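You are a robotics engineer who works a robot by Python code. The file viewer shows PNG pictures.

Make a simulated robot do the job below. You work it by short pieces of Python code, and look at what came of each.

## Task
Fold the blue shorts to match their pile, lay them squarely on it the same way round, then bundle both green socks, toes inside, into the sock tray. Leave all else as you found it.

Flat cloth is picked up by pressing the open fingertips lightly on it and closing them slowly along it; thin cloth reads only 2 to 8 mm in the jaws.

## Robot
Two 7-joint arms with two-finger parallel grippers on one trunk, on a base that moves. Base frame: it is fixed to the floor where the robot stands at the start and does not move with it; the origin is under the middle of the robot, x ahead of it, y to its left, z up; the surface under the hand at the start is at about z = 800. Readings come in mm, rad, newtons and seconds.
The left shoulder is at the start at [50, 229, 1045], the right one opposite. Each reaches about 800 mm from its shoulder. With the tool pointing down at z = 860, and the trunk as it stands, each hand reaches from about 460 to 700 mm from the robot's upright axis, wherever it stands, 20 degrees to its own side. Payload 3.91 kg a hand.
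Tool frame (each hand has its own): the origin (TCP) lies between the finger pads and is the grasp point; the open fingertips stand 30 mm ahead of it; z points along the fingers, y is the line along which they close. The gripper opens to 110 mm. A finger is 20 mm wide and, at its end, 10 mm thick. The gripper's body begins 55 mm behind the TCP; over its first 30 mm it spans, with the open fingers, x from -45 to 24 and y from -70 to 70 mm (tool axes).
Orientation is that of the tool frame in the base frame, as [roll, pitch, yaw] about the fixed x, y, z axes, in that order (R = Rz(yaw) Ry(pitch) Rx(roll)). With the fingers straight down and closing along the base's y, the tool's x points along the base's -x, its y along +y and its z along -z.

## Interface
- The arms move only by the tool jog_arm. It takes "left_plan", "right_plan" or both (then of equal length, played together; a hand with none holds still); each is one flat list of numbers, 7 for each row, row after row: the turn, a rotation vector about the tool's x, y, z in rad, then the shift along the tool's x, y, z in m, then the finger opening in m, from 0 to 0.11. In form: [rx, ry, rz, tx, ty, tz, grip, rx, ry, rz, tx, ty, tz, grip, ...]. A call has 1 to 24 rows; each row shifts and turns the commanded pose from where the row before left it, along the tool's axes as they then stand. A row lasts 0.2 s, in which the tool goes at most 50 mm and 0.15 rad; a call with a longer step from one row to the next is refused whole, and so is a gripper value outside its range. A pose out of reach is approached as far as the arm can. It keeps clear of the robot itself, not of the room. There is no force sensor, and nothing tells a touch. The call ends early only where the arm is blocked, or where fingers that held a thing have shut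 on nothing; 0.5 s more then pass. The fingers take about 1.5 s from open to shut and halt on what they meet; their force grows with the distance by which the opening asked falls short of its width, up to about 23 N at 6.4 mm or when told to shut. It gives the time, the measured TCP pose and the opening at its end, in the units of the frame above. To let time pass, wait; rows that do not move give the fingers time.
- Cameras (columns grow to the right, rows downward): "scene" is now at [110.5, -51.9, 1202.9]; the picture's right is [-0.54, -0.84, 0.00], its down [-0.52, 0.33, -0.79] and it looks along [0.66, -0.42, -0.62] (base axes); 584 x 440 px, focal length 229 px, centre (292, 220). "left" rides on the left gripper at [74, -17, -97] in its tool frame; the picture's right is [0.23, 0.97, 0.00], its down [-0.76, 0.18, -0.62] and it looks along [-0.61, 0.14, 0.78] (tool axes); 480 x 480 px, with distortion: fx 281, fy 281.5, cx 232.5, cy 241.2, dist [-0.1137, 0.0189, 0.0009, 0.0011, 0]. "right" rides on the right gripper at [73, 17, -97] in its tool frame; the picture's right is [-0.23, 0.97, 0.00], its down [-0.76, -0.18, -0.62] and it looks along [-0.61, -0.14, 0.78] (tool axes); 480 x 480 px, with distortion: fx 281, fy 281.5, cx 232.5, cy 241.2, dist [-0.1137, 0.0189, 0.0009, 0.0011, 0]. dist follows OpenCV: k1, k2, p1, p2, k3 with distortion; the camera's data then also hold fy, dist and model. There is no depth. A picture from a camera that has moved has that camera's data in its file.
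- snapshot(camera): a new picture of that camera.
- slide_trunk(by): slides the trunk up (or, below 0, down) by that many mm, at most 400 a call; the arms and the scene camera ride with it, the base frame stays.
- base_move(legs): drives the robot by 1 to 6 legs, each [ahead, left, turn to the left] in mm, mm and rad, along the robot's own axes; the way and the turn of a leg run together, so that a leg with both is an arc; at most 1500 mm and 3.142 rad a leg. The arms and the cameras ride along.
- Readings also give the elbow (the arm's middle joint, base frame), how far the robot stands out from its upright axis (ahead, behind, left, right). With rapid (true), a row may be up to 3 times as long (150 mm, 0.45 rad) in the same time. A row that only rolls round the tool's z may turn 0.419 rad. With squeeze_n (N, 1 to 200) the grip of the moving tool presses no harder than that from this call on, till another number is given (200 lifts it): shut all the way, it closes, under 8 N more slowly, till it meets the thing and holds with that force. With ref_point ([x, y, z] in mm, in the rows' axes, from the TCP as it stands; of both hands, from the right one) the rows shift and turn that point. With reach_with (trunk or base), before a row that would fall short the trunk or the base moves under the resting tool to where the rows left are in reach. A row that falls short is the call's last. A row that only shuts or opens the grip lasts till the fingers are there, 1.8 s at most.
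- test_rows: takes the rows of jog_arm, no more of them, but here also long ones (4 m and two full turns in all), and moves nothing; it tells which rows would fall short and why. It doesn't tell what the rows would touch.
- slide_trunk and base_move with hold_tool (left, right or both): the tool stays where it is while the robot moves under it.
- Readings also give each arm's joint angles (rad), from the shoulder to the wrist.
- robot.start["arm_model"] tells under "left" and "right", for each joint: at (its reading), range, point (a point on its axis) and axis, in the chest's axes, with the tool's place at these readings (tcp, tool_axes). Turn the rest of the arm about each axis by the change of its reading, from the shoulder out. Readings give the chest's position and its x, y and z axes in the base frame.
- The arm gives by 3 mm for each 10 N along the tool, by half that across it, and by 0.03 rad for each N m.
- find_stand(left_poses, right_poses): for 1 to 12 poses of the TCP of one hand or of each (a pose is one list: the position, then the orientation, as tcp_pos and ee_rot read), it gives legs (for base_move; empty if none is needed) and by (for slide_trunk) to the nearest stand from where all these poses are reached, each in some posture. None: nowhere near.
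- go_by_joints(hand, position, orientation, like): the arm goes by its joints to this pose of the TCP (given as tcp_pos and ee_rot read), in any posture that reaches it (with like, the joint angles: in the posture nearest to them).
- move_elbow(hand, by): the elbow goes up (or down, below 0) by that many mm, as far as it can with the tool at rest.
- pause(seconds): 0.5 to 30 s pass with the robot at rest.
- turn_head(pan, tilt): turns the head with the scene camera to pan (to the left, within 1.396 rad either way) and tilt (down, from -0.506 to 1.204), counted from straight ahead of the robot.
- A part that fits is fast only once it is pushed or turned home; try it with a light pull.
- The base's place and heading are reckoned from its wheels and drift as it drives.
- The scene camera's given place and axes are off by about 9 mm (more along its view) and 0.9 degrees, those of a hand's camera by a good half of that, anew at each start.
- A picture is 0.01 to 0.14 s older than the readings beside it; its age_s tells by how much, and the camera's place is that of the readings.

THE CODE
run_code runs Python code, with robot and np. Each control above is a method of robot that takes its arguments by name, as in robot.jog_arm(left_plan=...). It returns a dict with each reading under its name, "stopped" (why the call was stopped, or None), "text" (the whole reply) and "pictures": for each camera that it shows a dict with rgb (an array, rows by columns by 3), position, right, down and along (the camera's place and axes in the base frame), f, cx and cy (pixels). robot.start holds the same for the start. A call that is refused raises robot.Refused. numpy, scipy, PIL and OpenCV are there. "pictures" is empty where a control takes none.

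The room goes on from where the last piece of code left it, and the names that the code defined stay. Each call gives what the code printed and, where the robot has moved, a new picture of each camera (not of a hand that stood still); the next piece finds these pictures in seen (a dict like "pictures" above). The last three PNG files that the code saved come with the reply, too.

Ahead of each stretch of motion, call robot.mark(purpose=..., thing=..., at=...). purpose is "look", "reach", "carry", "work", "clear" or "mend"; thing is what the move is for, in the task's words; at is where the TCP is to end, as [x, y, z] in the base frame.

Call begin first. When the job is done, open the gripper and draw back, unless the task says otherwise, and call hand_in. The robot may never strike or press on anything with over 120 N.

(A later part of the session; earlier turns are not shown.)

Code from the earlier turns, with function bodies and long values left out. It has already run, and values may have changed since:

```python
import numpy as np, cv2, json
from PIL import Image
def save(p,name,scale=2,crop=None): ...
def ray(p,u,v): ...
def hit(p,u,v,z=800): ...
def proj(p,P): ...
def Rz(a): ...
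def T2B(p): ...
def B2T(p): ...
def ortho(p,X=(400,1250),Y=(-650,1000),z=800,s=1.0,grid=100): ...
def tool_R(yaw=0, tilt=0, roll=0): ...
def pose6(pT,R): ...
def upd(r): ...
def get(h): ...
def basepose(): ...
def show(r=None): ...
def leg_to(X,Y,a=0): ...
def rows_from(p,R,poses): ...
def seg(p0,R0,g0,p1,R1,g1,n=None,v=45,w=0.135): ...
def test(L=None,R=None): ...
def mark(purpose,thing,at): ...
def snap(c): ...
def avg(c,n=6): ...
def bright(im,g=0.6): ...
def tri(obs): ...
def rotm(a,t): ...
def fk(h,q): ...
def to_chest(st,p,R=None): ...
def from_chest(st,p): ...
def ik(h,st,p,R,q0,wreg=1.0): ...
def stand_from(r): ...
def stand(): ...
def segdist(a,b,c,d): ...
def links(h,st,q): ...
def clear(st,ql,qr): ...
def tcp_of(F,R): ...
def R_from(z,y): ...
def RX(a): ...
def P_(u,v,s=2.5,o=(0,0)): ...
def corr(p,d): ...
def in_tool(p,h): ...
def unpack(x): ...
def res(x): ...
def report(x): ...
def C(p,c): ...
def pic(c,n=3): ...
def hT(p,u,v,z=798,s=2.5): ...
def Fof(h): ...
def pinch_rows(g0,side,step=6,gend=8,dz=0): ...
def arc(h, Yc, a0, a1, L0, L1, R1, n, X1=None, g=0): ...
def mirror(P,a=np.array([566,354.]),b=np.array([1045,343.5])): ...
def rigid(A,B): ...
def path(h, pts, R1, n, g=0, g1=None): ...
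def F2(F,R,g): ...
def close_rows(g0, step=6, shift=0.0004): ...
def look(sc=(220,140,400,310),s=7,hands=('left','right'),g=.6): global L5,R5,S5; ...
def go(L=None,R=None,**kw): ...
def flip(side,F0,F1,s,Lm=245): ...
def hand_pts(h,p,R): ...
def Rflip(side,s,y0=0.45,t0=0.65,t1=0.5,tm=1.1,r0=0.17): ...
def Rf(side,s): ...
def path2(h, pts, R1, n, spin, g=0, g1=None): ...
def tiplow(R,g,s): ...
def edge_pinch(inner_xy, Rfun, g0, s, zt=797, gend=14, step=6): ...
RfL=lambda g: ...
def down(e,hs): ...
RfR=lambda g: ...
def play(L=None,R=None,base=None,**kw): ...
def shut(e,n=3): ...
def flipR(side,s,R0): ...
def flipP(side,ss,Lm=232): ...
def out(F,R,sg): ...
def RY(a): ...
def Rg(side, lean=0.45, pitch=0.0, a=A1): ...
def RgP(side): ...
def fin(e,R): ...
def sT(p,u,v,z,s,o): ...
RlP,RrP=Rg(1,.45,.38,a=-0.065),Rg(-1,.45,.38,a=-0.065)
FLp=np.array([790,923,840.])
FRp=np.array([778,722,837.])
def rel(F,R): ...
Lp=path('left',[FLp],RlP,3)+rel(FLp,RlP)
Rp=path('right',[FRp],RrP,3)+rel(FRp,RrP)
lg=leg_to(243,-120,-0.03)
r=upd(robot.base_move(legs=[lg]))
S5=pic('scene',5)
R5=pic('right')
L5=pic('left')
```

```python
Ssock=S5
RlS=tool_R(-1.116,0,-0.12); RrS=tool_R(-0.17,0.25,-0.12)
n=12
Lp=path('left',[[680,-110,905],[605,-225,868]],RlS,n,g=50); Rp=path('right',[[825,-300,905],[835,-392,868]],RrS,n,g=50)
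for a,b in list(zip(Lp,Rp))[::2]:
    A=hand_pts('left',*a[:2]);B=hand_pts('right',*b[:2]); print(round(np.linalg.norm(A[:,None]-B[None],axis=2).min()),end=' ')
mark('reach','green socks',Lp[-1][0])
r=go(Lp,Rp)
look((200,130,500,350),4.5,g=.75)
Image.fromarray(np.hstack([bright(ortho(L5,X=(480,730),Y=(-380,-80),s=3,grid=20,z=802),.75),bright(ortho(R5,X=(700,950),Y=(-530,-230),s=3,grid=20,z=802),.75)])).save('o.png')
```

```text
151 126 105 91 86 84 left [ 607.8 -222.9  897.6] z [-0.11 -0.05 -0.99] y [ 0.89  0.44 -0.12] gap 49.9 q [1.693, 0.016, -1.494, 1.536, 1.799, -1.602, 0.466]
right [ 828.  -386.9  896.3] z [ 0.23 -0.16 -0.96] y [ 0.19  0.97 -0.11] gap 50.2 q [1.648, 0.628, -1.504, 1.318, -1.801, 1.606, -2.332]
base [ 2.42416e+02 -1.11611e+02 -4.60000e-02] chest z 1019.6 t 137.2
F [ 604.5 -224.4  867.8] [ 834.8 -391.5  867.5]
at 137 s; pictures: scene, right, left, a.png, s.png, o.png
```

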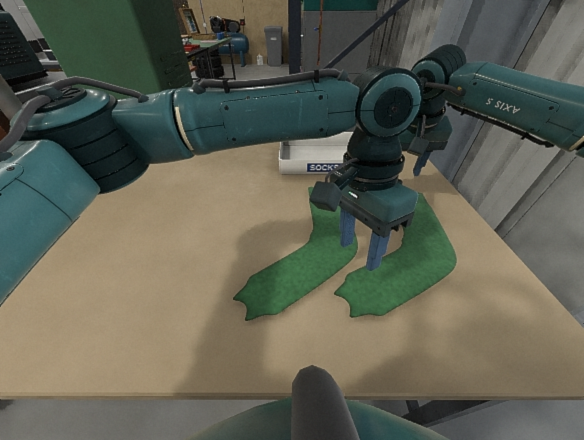

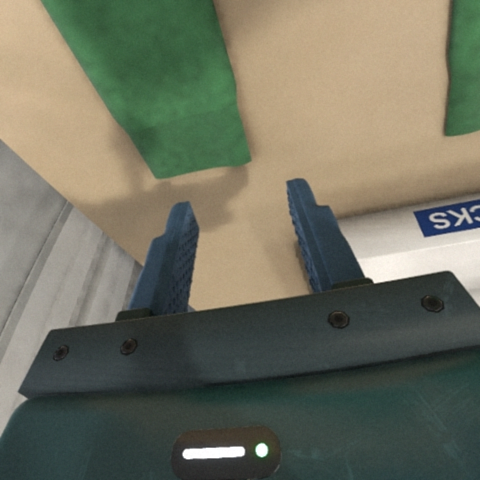

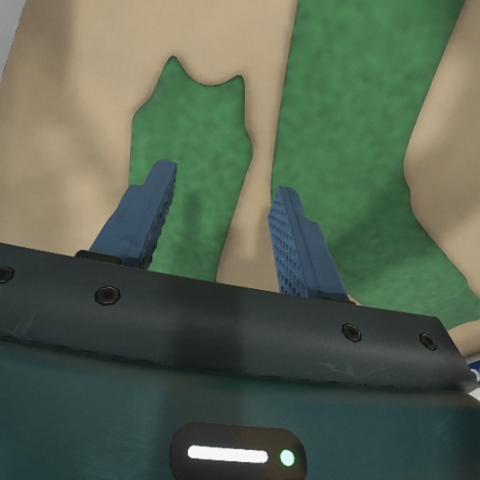

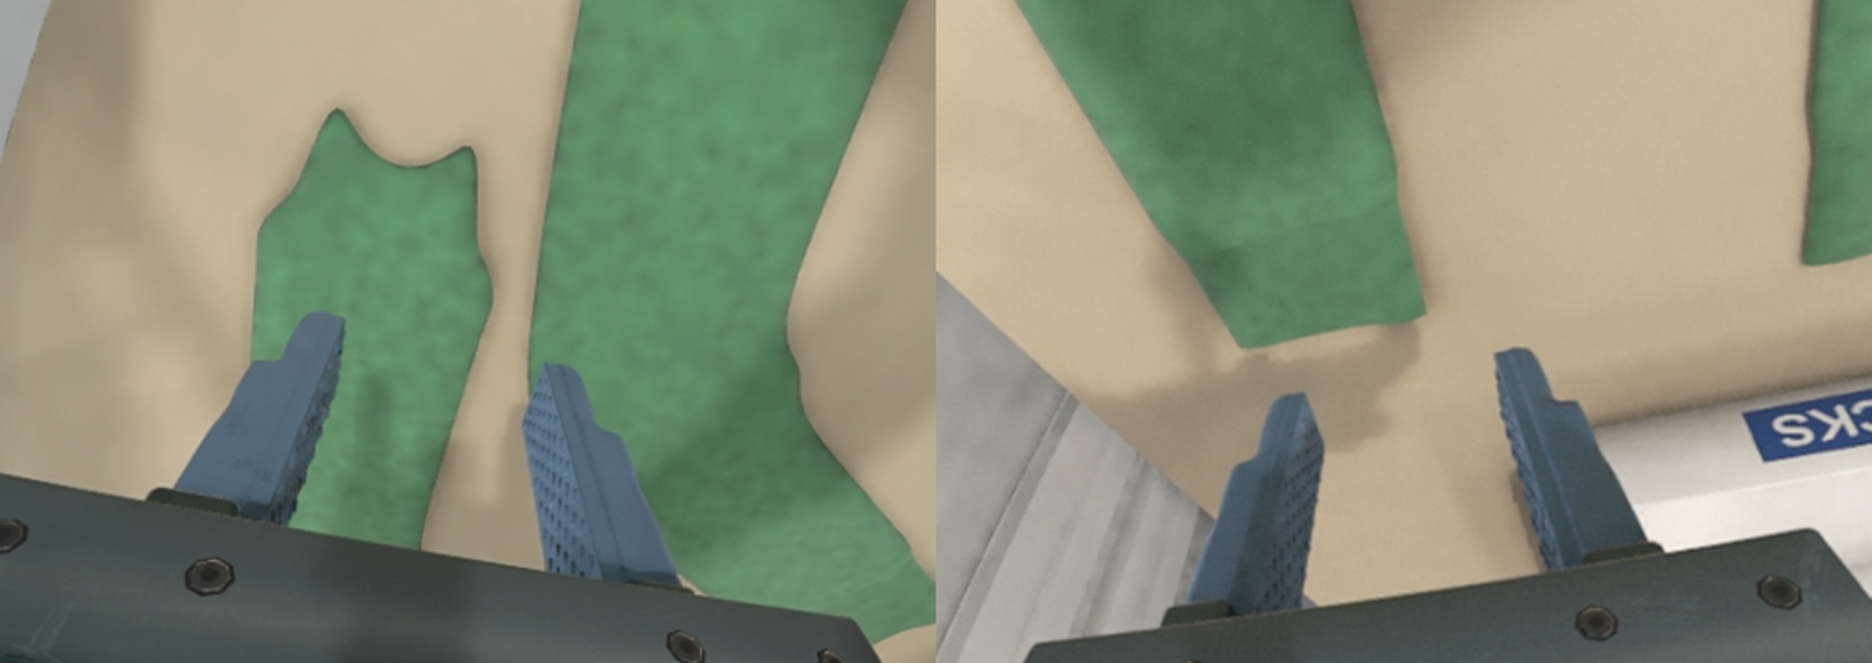

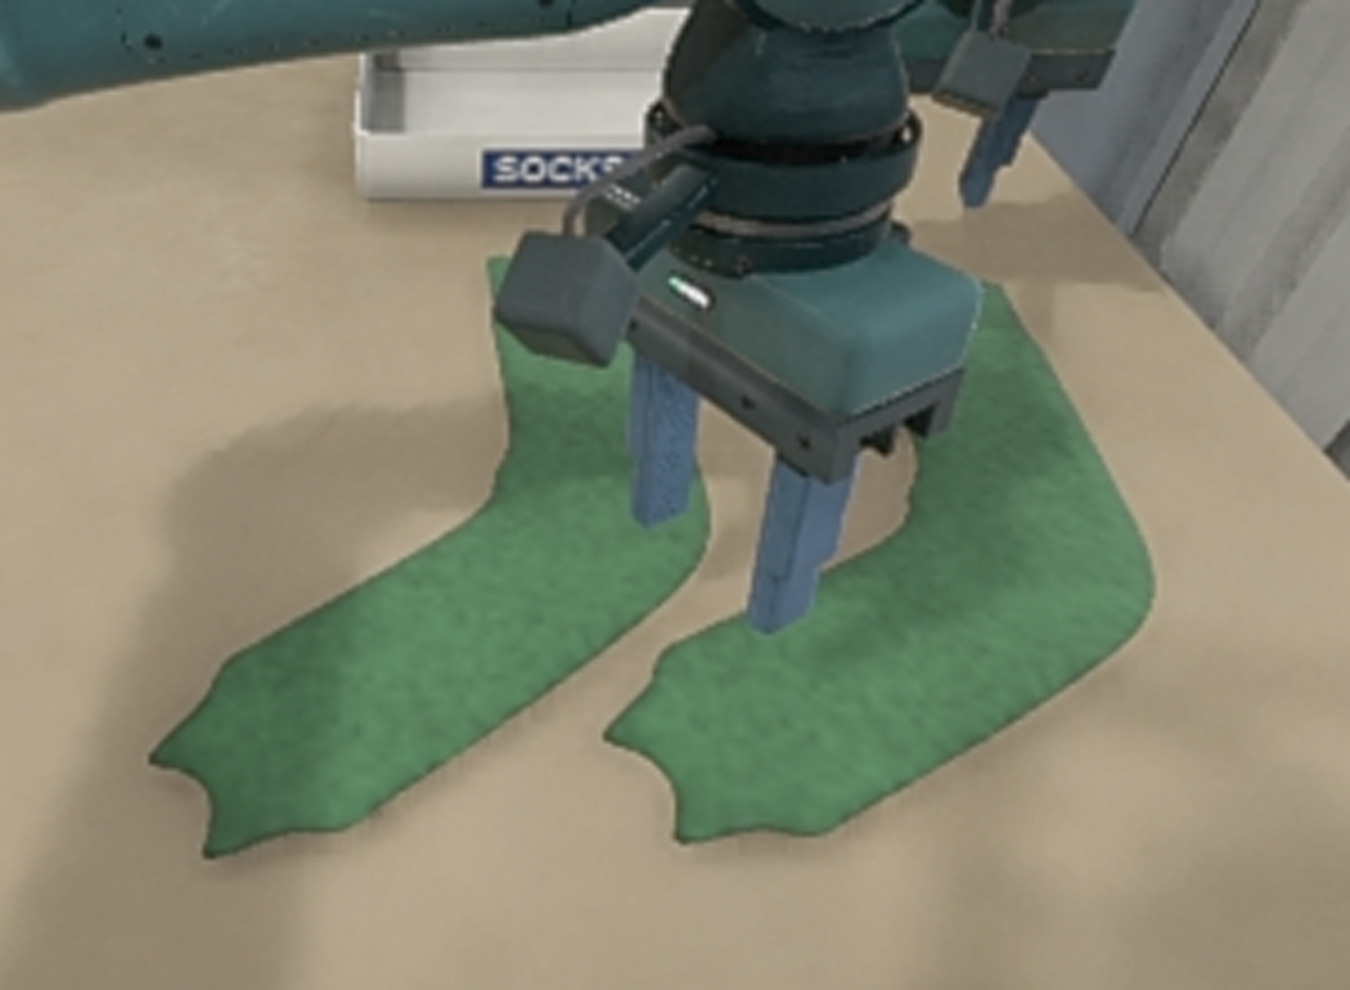

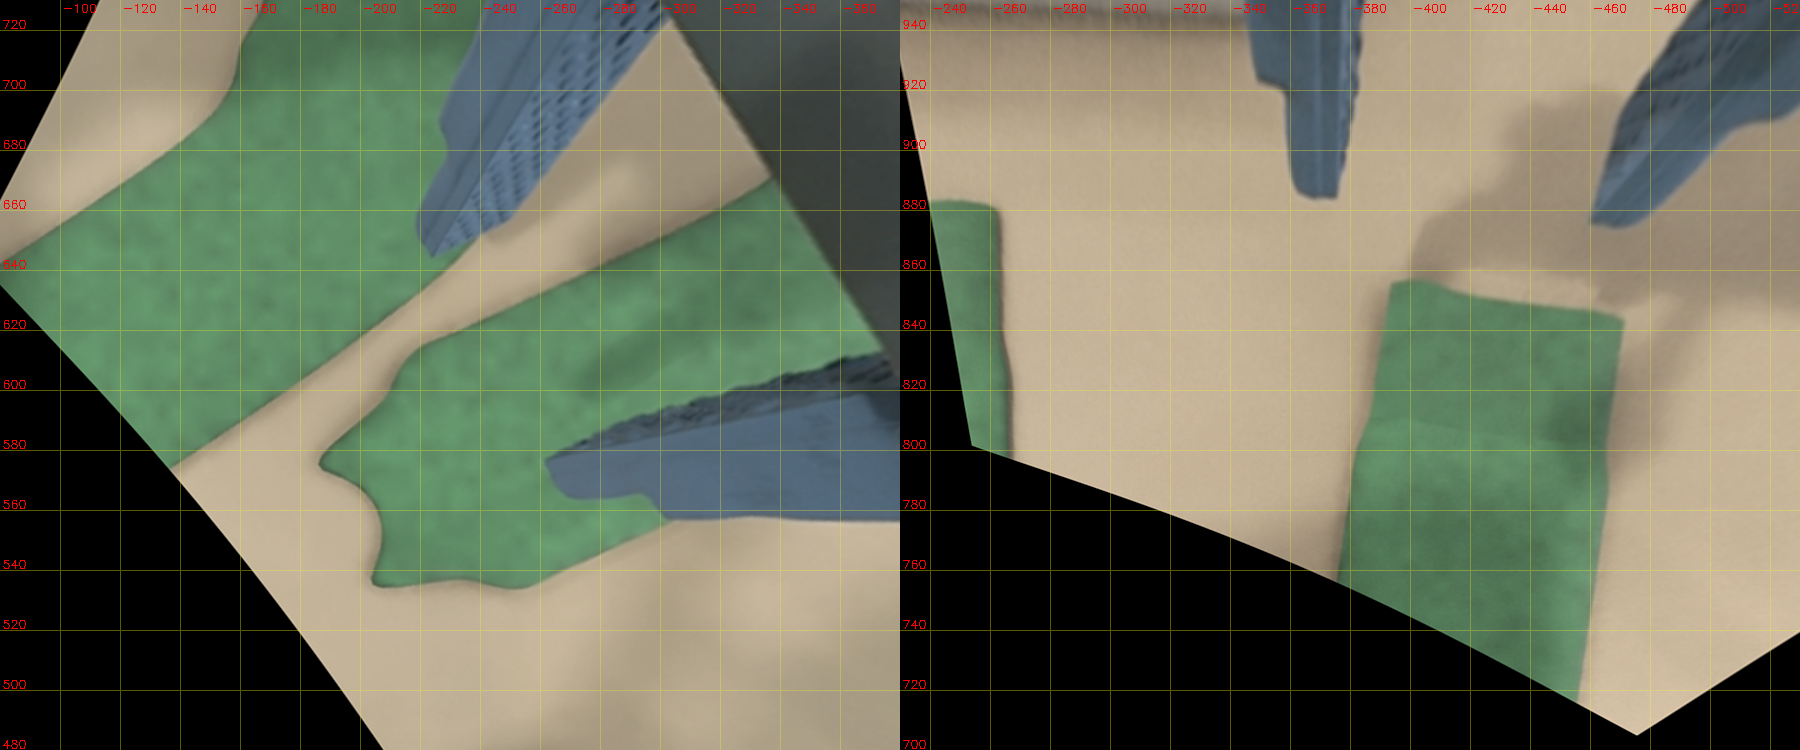

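```python
RsL=lambda g: tool_R(-1.116,0,-min(0.2,4/(g+9)))
RsR=lambda g: tool_R(-0.17,0.25,-min(0.2,4/(g+9)))
EL=edge_pinch([595.4,-261],RsL,38,1,zt=798.5); ER=edge_pinch([829.2,-424],RsR,44,1,zt=796.5)
Lp=seg(*get('left'),50,*down(EL[0],[22])[0],2)+down(EL[0],[10,4,0]); Rp=seg(*get('right'),50,*down(ER[0],[22])[0],2)+down(ER[0],[10,4,0])
Lp=[(p,R,38) for p,R,g in Lp]; Rp=[(p,R,44) for p,R,g in Rp]
mark('reach','green socks',EL[0][0])
r=go(Lp,Rp); dl=get('left')[0]-EL[0][0]; dr=get('right')[0]-ER[0][0]; print(dl,dr)
look((280,150,480,340),5,g=.75)
```

```text
left [ 614.8 -252.   833. ] z [-0.07 -0.04 -1.  ] y [ 0.9   0.43 -0.08] gap 37.8 q [1.597, -0.084, -1.59, 1.438, 1.67, -1.517, 0.443]
right [ 826.2 -398.8  830.5] z [ 0.23 -0.12 -0.97] y [ 0.19  0.98 -0.07] gap 44.3 q [1.531, 0.681, -1.524, 1.344, -1.838, 1.468, -2.327]
base [ 2.42416e+02 -1.11611e+02 -4.60000e-02] chest z 1019.7 t 138.6
F [ 612.7 -253.1  803.1] [ 833.  -402.3  801.5]
[ 0.12411056 -0.45404542  2.31348149] [-0.22865688  0.17780262  0.72075599]
at 139 s; pictures: scene, right, left, a.png, s.png
```

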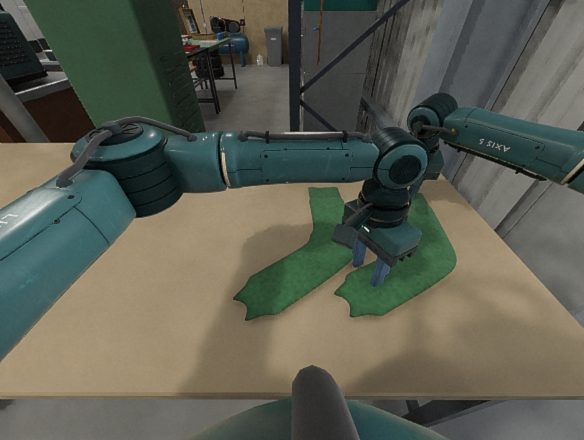

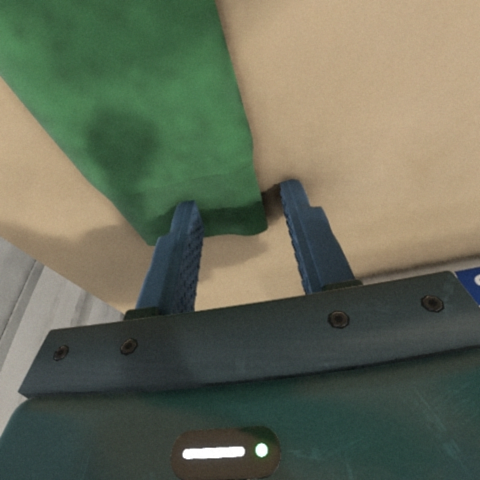

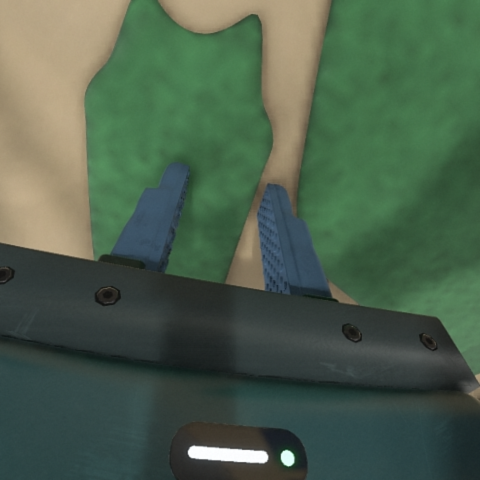

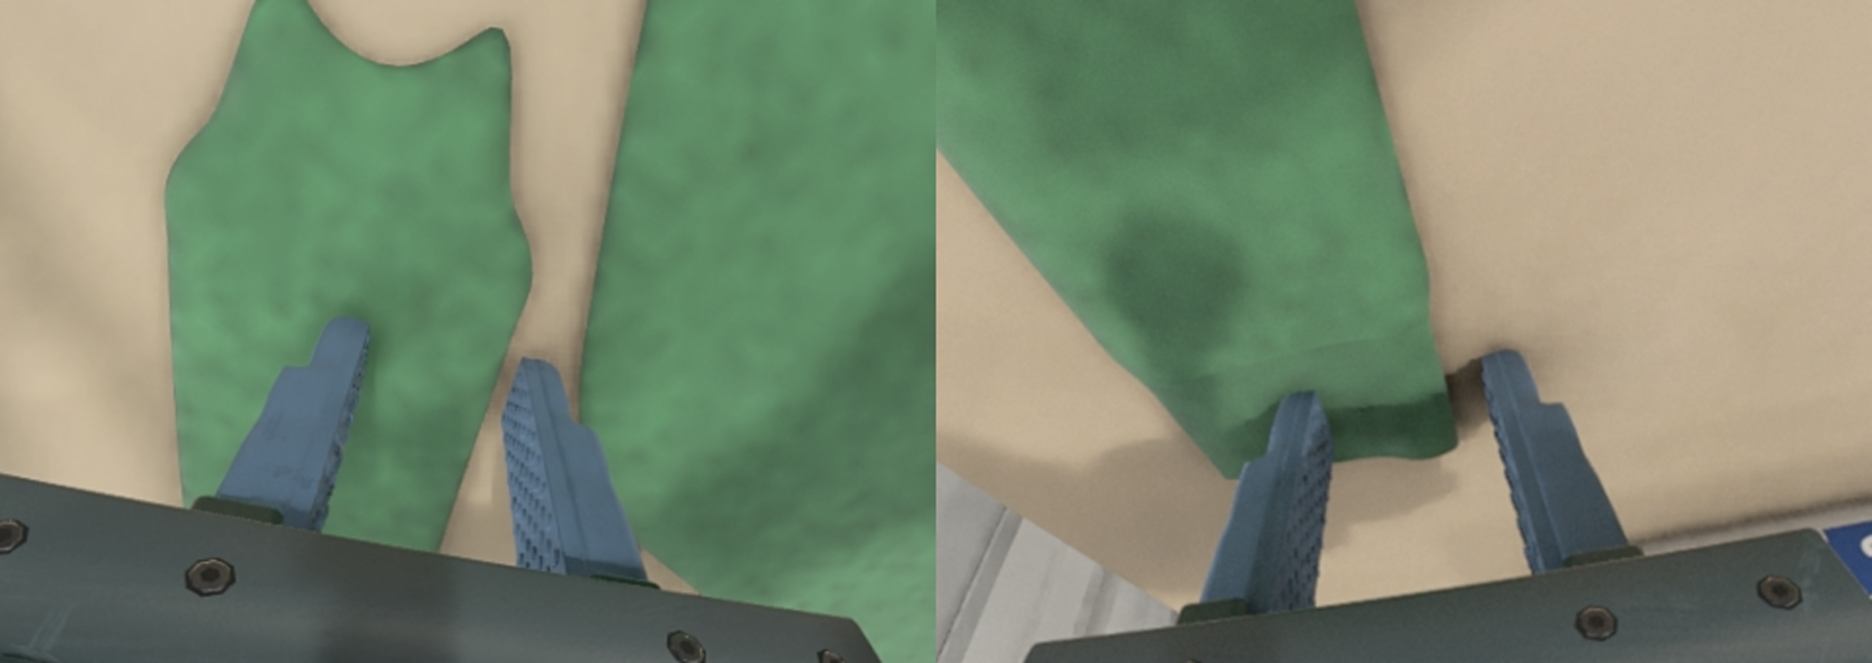

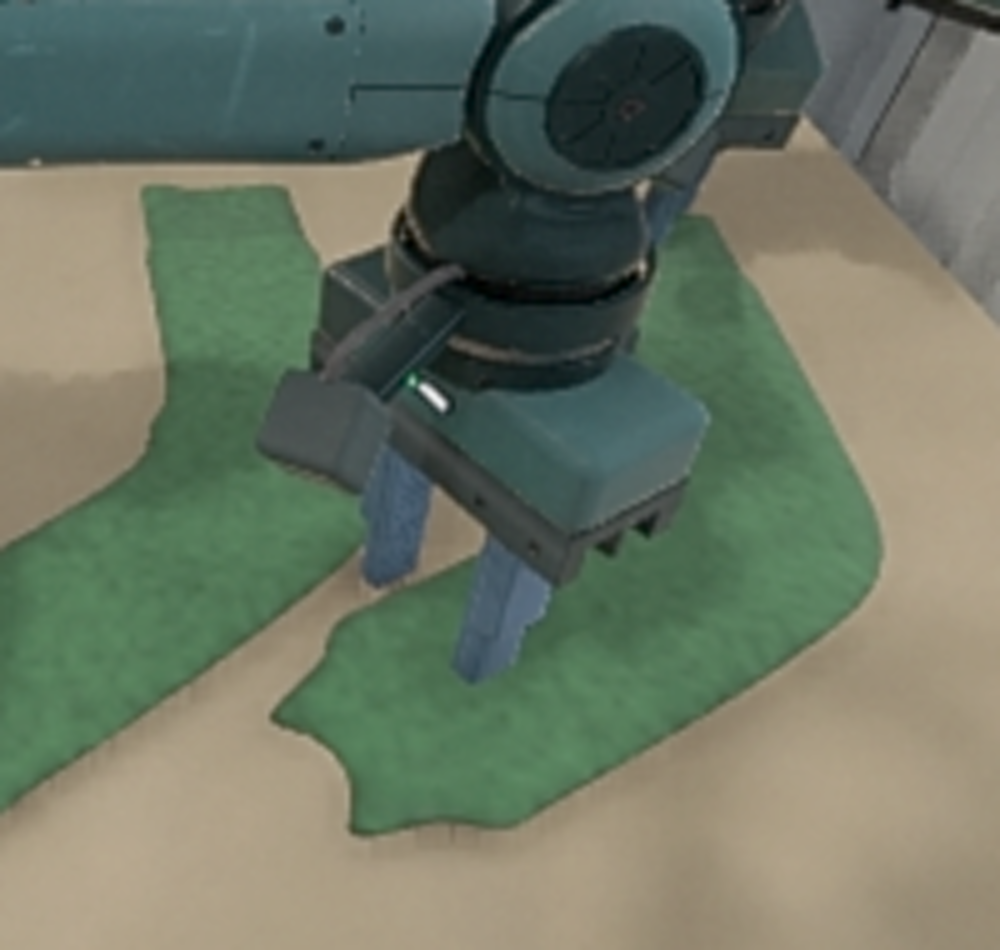

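```python
EL2=edge_pinch([595.4,-261],RsL,38,1,zt=798.5); ER2=edge_pinch([829.2,-424],RsR,44,1,zt=794.8)
def fin(e,d=4): return [(e[0]-d*e[1][:,1]*[1,1,0],e[1],0)]*3
Lp=EL2+fin(EL2[-1]); Rp=ER2[1:]+fin(ER2[-1])
mark('work','green socks',Lp[-1][0])
r=play(Lp,Rp,base={'left':EL[0],'right':ER[0]}); show(r); cmdL,cmdR=Lp[-1],Rp[-1]
print(get('left')[0]-cmdL[0],get('right')[0]-cmdR[0],Fof('left'),Fof('right'))
look((280,150,480,340),5,g=.75)
```

```text
left [ 602.9 -257.7  832.3] z [-0.15 -0.08 -0.99] y [ 0.89  0.43 -0.17] gap 4.2 q [1.562, -0.079, -1.569, 1.433, 1.716, -1.499, 0.431]
right [ 823.2 -414.   830.1] z [ 0.21 -0.21 -0.95] y [ 0.21  0.96 -0.17] gap 4.6 q [1.545, 0.675, -1.564, 1.342, -1.888, 1.511, -2.314]
base [ 2.42416e+02 -1.11611e+02 -4.60000e-02] chest z 1021.7 t 140.2
[ 0.18984488 -0.321616    1.65697865] [-0.29805763  0.75154578  2.05329368] [ 598.35017906 -260.01730719  802.73552931] [ 829.49216196 -420.37655782  801.46723261]
at 140 s; pictures: scene, right, left, a.png, s.png
```

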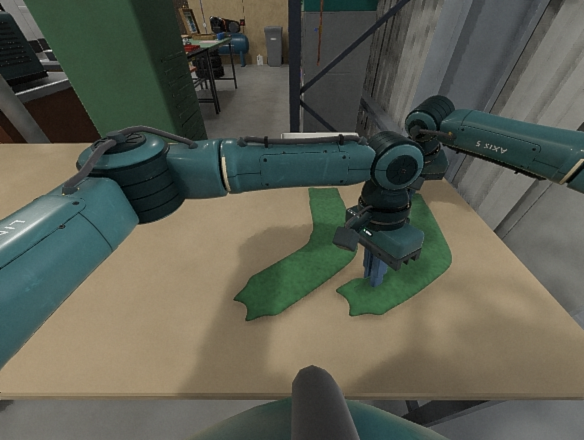

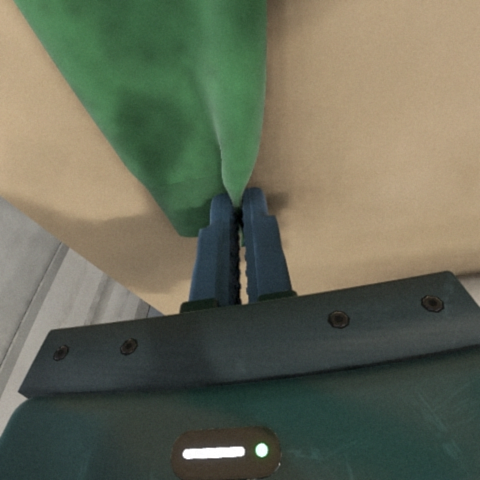

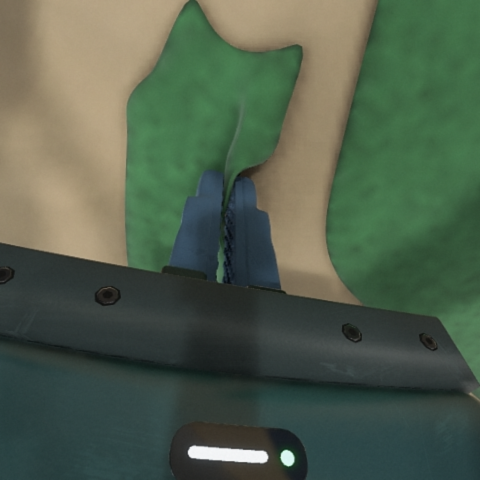

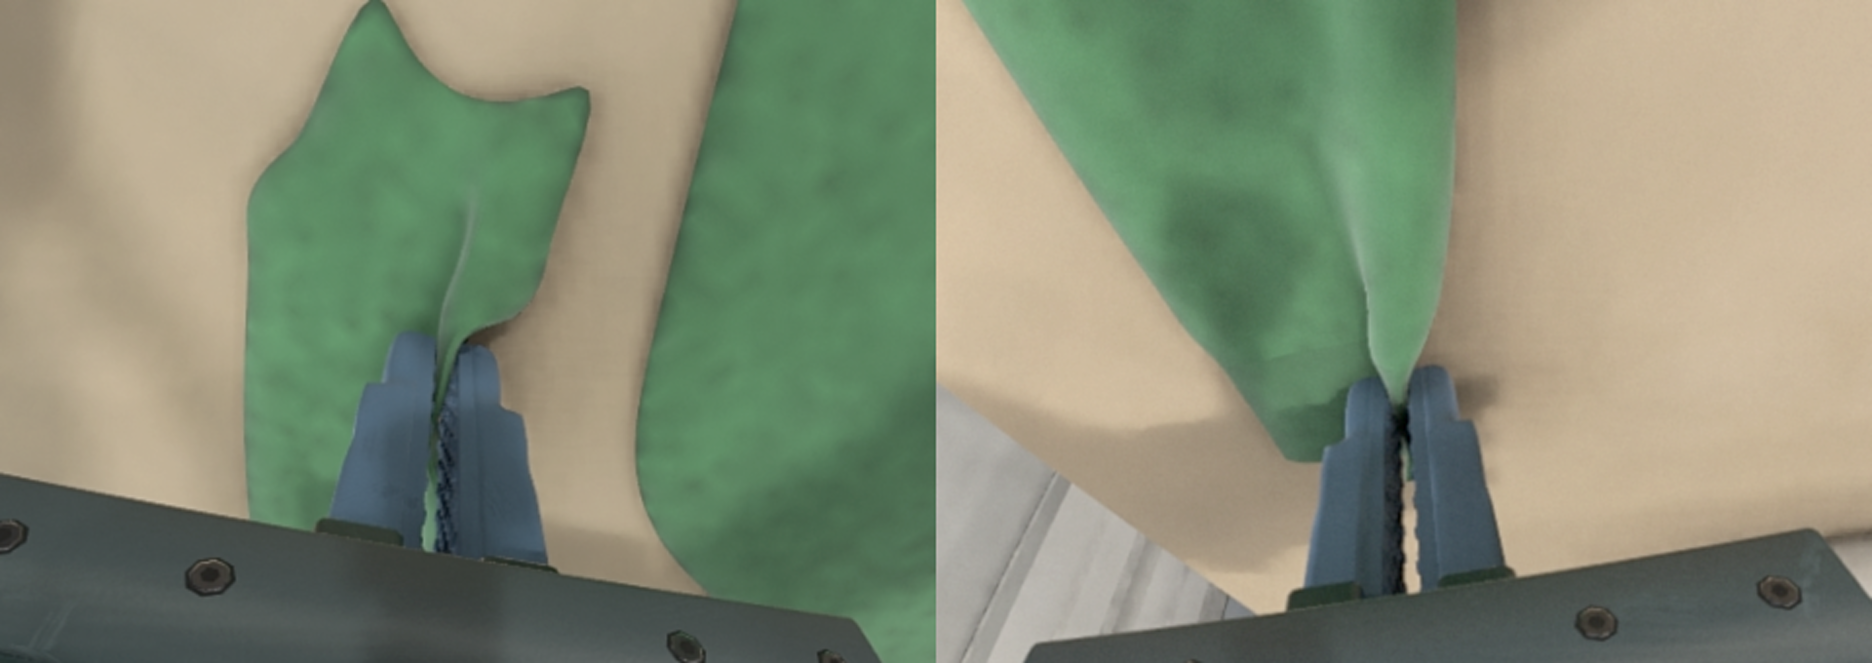

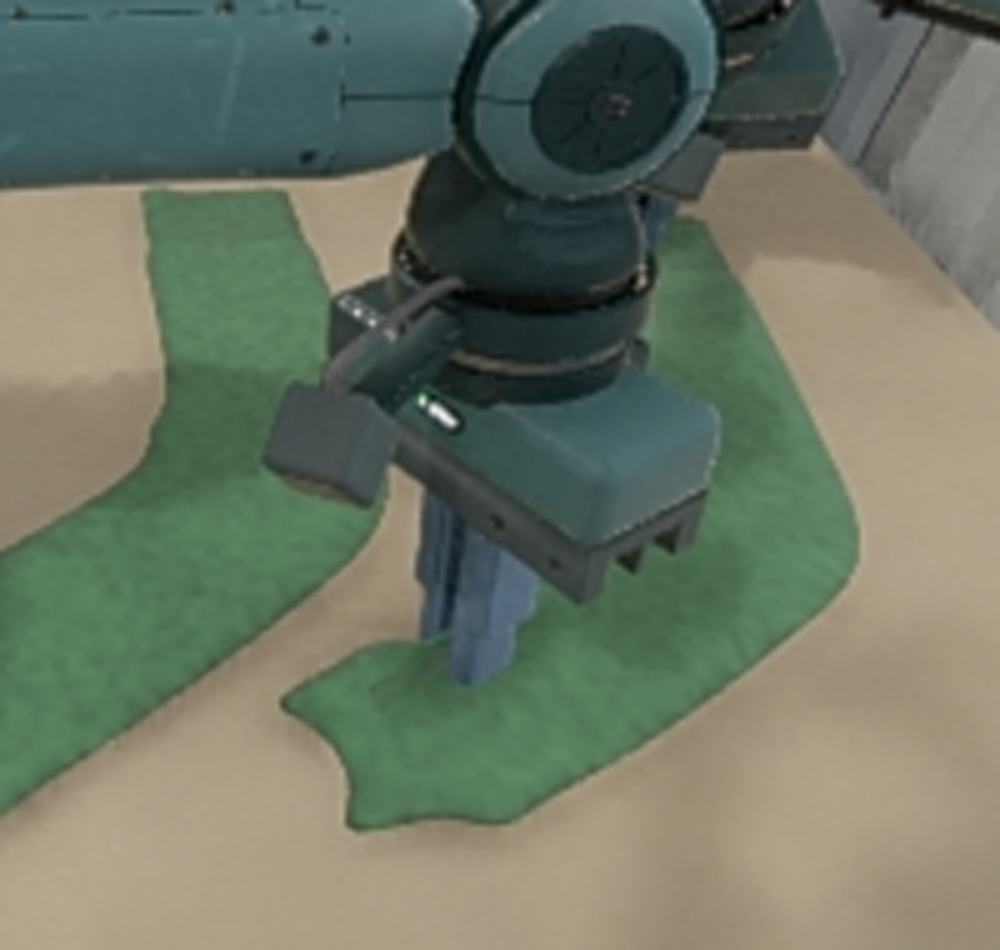

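```python
RlT=tool_R(-0.96,0,-0.25); RrT=tool_R(-0.015,0.38,-0.2)
FLt=np.array([607,-89,808.]); FRt=np.array([862,-213,807.5])
n=12
Lp=path('left',[[596,-245,850],[585,-180,875],FLt+[-30,-20,55]],RlT,n); Rp=path('right',[[829,-402,850],[830,-325,875],FRt+[-26,-30,55]],RrT,n)
print(test(Lp+[F2(FLt,RlT,0)],Rp+[F2(FRt,RrT,0)]))
mark('carry','green socks',tcp_of(FLt,RlT))
r=play(Lp,Rp,base={'left':cmdL,'right':cmdR}); show(r); print(Fof('left'),Fof('right'))
look((200,140,440,340),5.5,g=.75)
```

```text
every row is in reach
left [ 583.  -104.8  892. ] z [-0.2  -0.14 -0.97] y [ 0.8   0.55 -0.25] gap 4.2 q [1.632, 0.456, -1.443, 1.944, 1.888, -1.553, 0.592]
right [ 826.  -236.8  889.1] z [ 0.35 -0.2  -0.91] y [ 0.09  0.98 -0.18] gap 4.5 q [1.653, 0.323, -1.546, 1.351, -1.925, 1.607, -2.121]
base [ 2.42416e+02 -1.11611e+02 -4.60000e-02] chest z 1016.7 t 143.1
[ 576.93366571 -109.13177307  862.94454318] [ 836.59687805 -242.89003732  861.70124606]
at 144 s; pictures: scene, right, left, a.png, s.png
```

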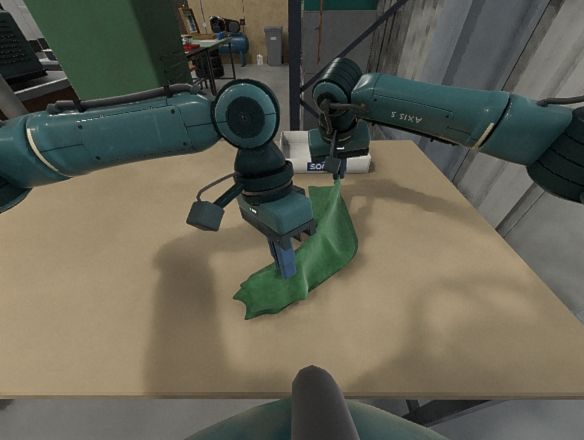

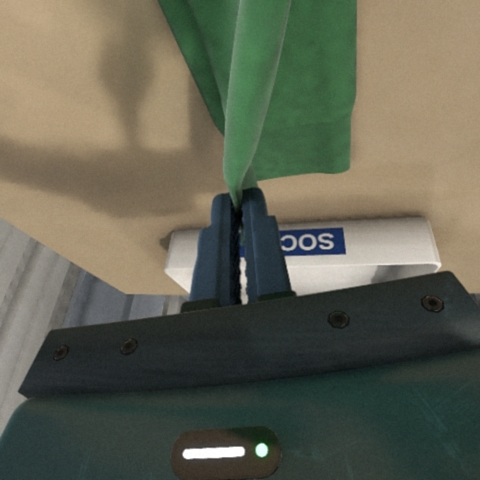

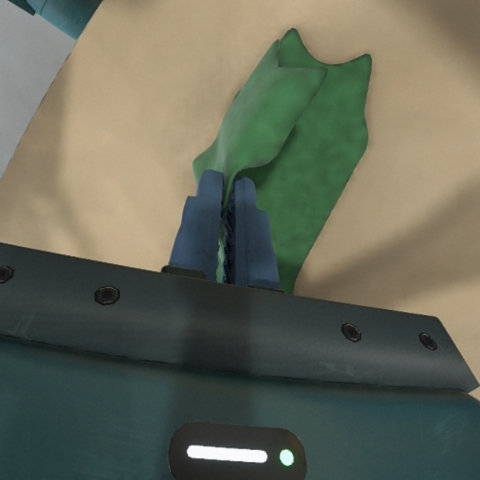

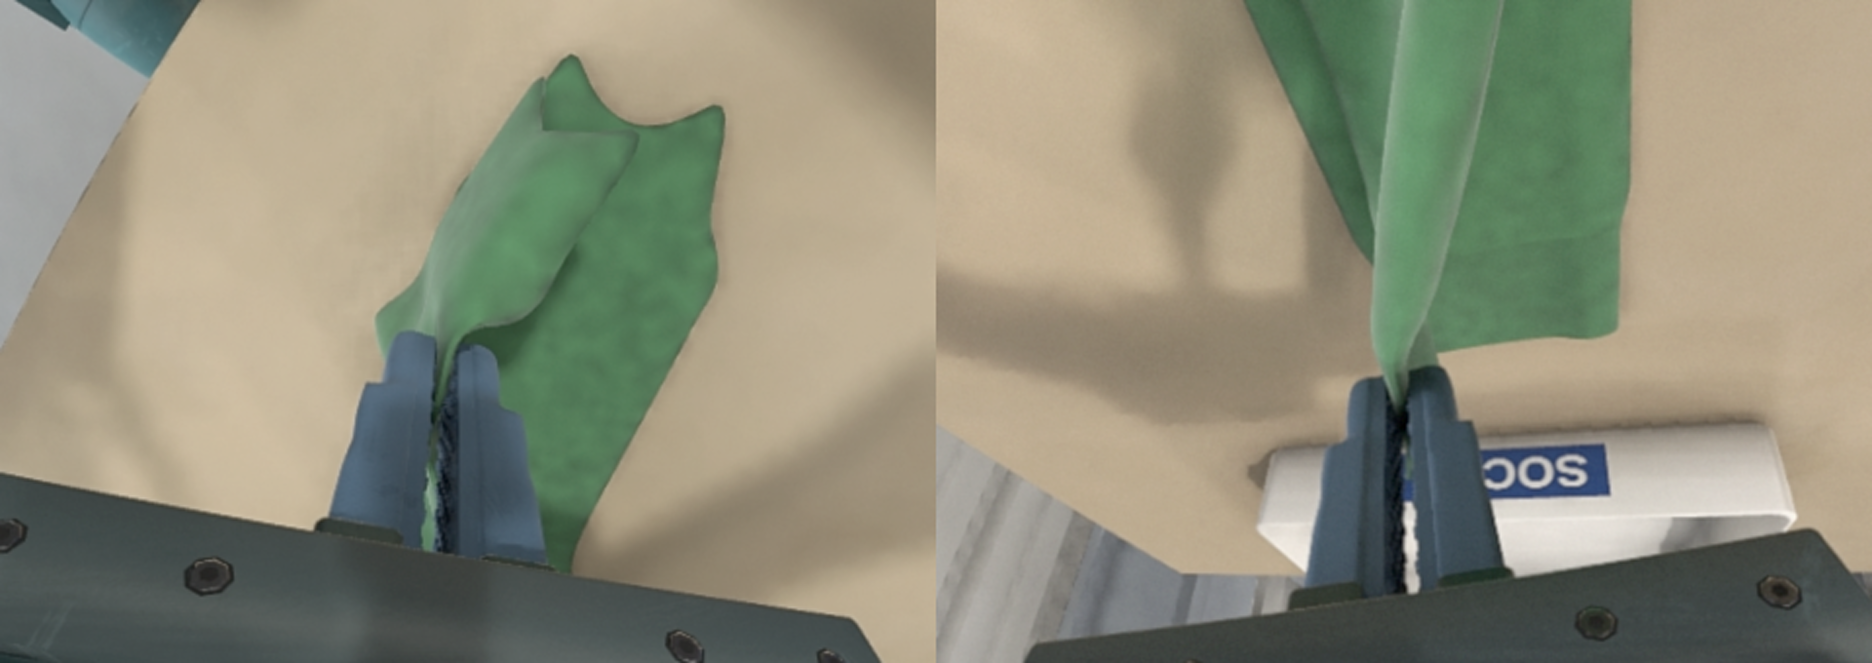

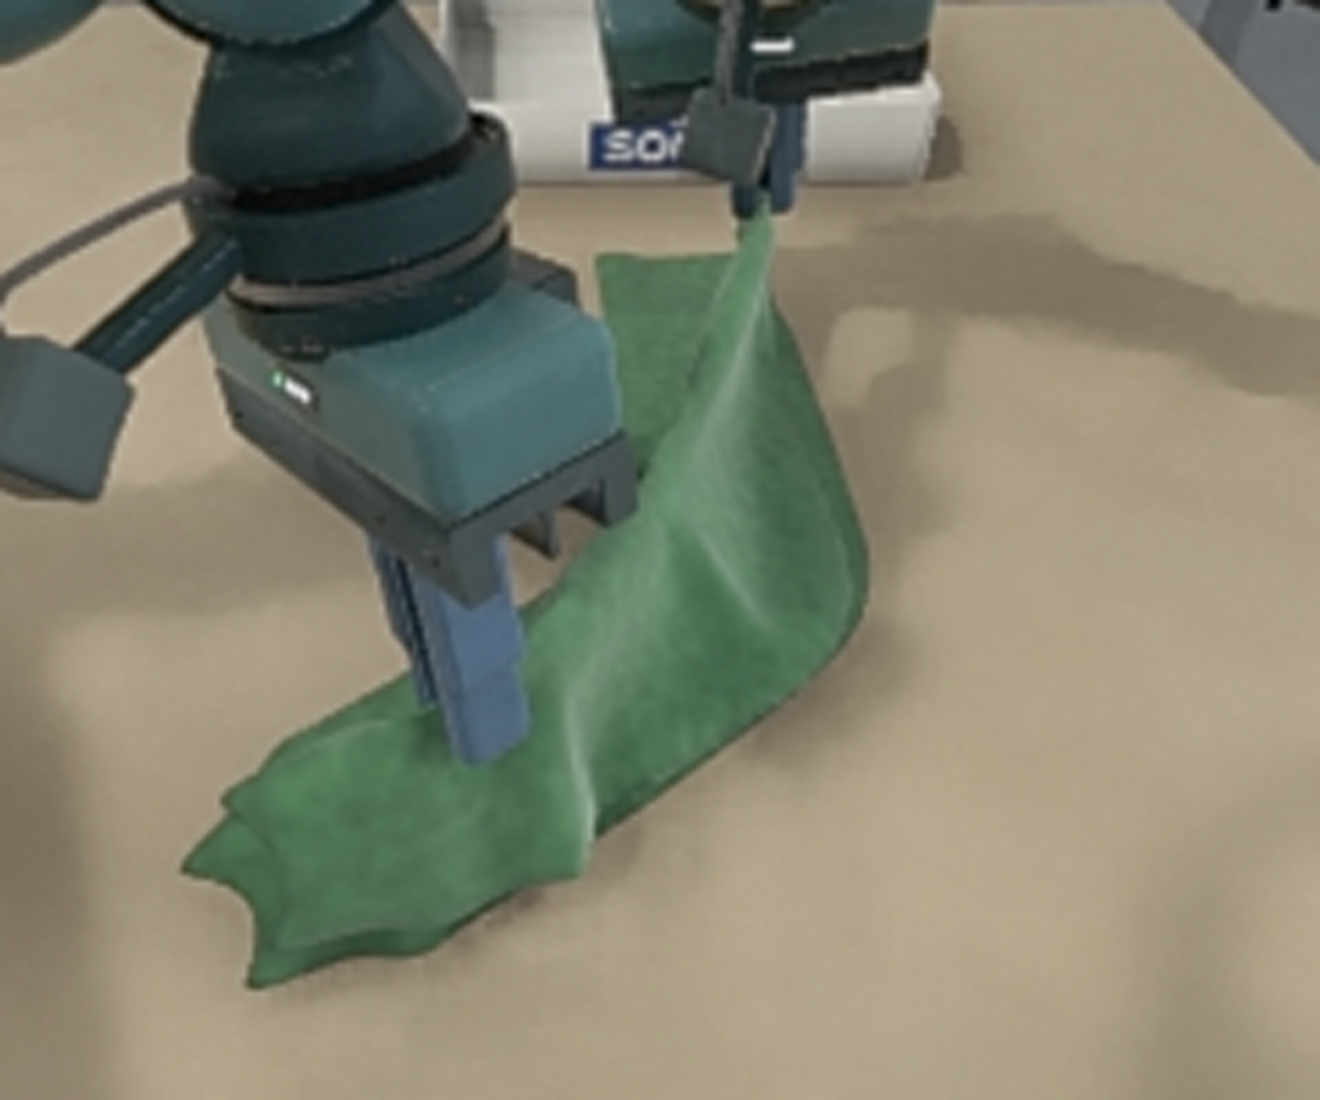

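```python
def relS(F,R):
    n_=R[:,1]*[1,1,0]; n_/=np.linalg.norm(n_); z=np.array([0,0,1.])
    return [F2(F,R,0),F2(F+4*n_+1*z,R,14),F2(F+12*n_+1*z,R,22),F2(F+26*n_+1*z,R,22),F2(F+42*n_+1*z,R,22),F2(F+52*n_+14*z,R,22),F2(F+52*n_+45*z,R,22)]
Lp=path('left',[FLt+[-12,-8,20],FLt],RlT,5)+relS(FLt,RlT); Rp=path('right',[FRt+[-10,-12,20],FRt],RrT,5)+relS(FRt,RrT)
Lp+=seg(*Lp[-1],*F2([590,-20,890],RlT,22),2); Rp+=seg(*Rp[-1],*F2([860,-175,900],RrT,22),2)
mark('carry','green socks',Lp[4][0])
r=go(Lp,Rp)
look((200,140,440,340),5.5,g=.75)
Image.fromarray(np.hstack([bright(ortho(p,X=(480,950),Y=(-300,30),s=1.8,grid=20,z=804),.75) for p in (S5,L5,R5)])).save('o.png')
```

```text
left [596.2 -15.9 918.6] z [-0.2  -0.14 -0.97] y [ 0.8   0.55 -0.25] gap 21.8 q [1.641, 0.73, -1.375, 2.028, 1.953, -1.658, 0.431]
right [ 849.6 -168.8  927.9] z [ 0.36 -0.21 -0.91] y [ 0.09  0.98 -0.19] gap 22.4 q [1.712, 0.066, -1.536, 1.044, -1.899, 1.625, -2.18]
base [ 2.42416e+02 -1.11611e+02 -4.60000e-02] chest z 1021.5 t 146.8
F [590.3 -20.2 889.5] [ 860.4 -175.   900.6]
at 147 s; pictures: scene, right, left, a.png, s.png, o.png
```

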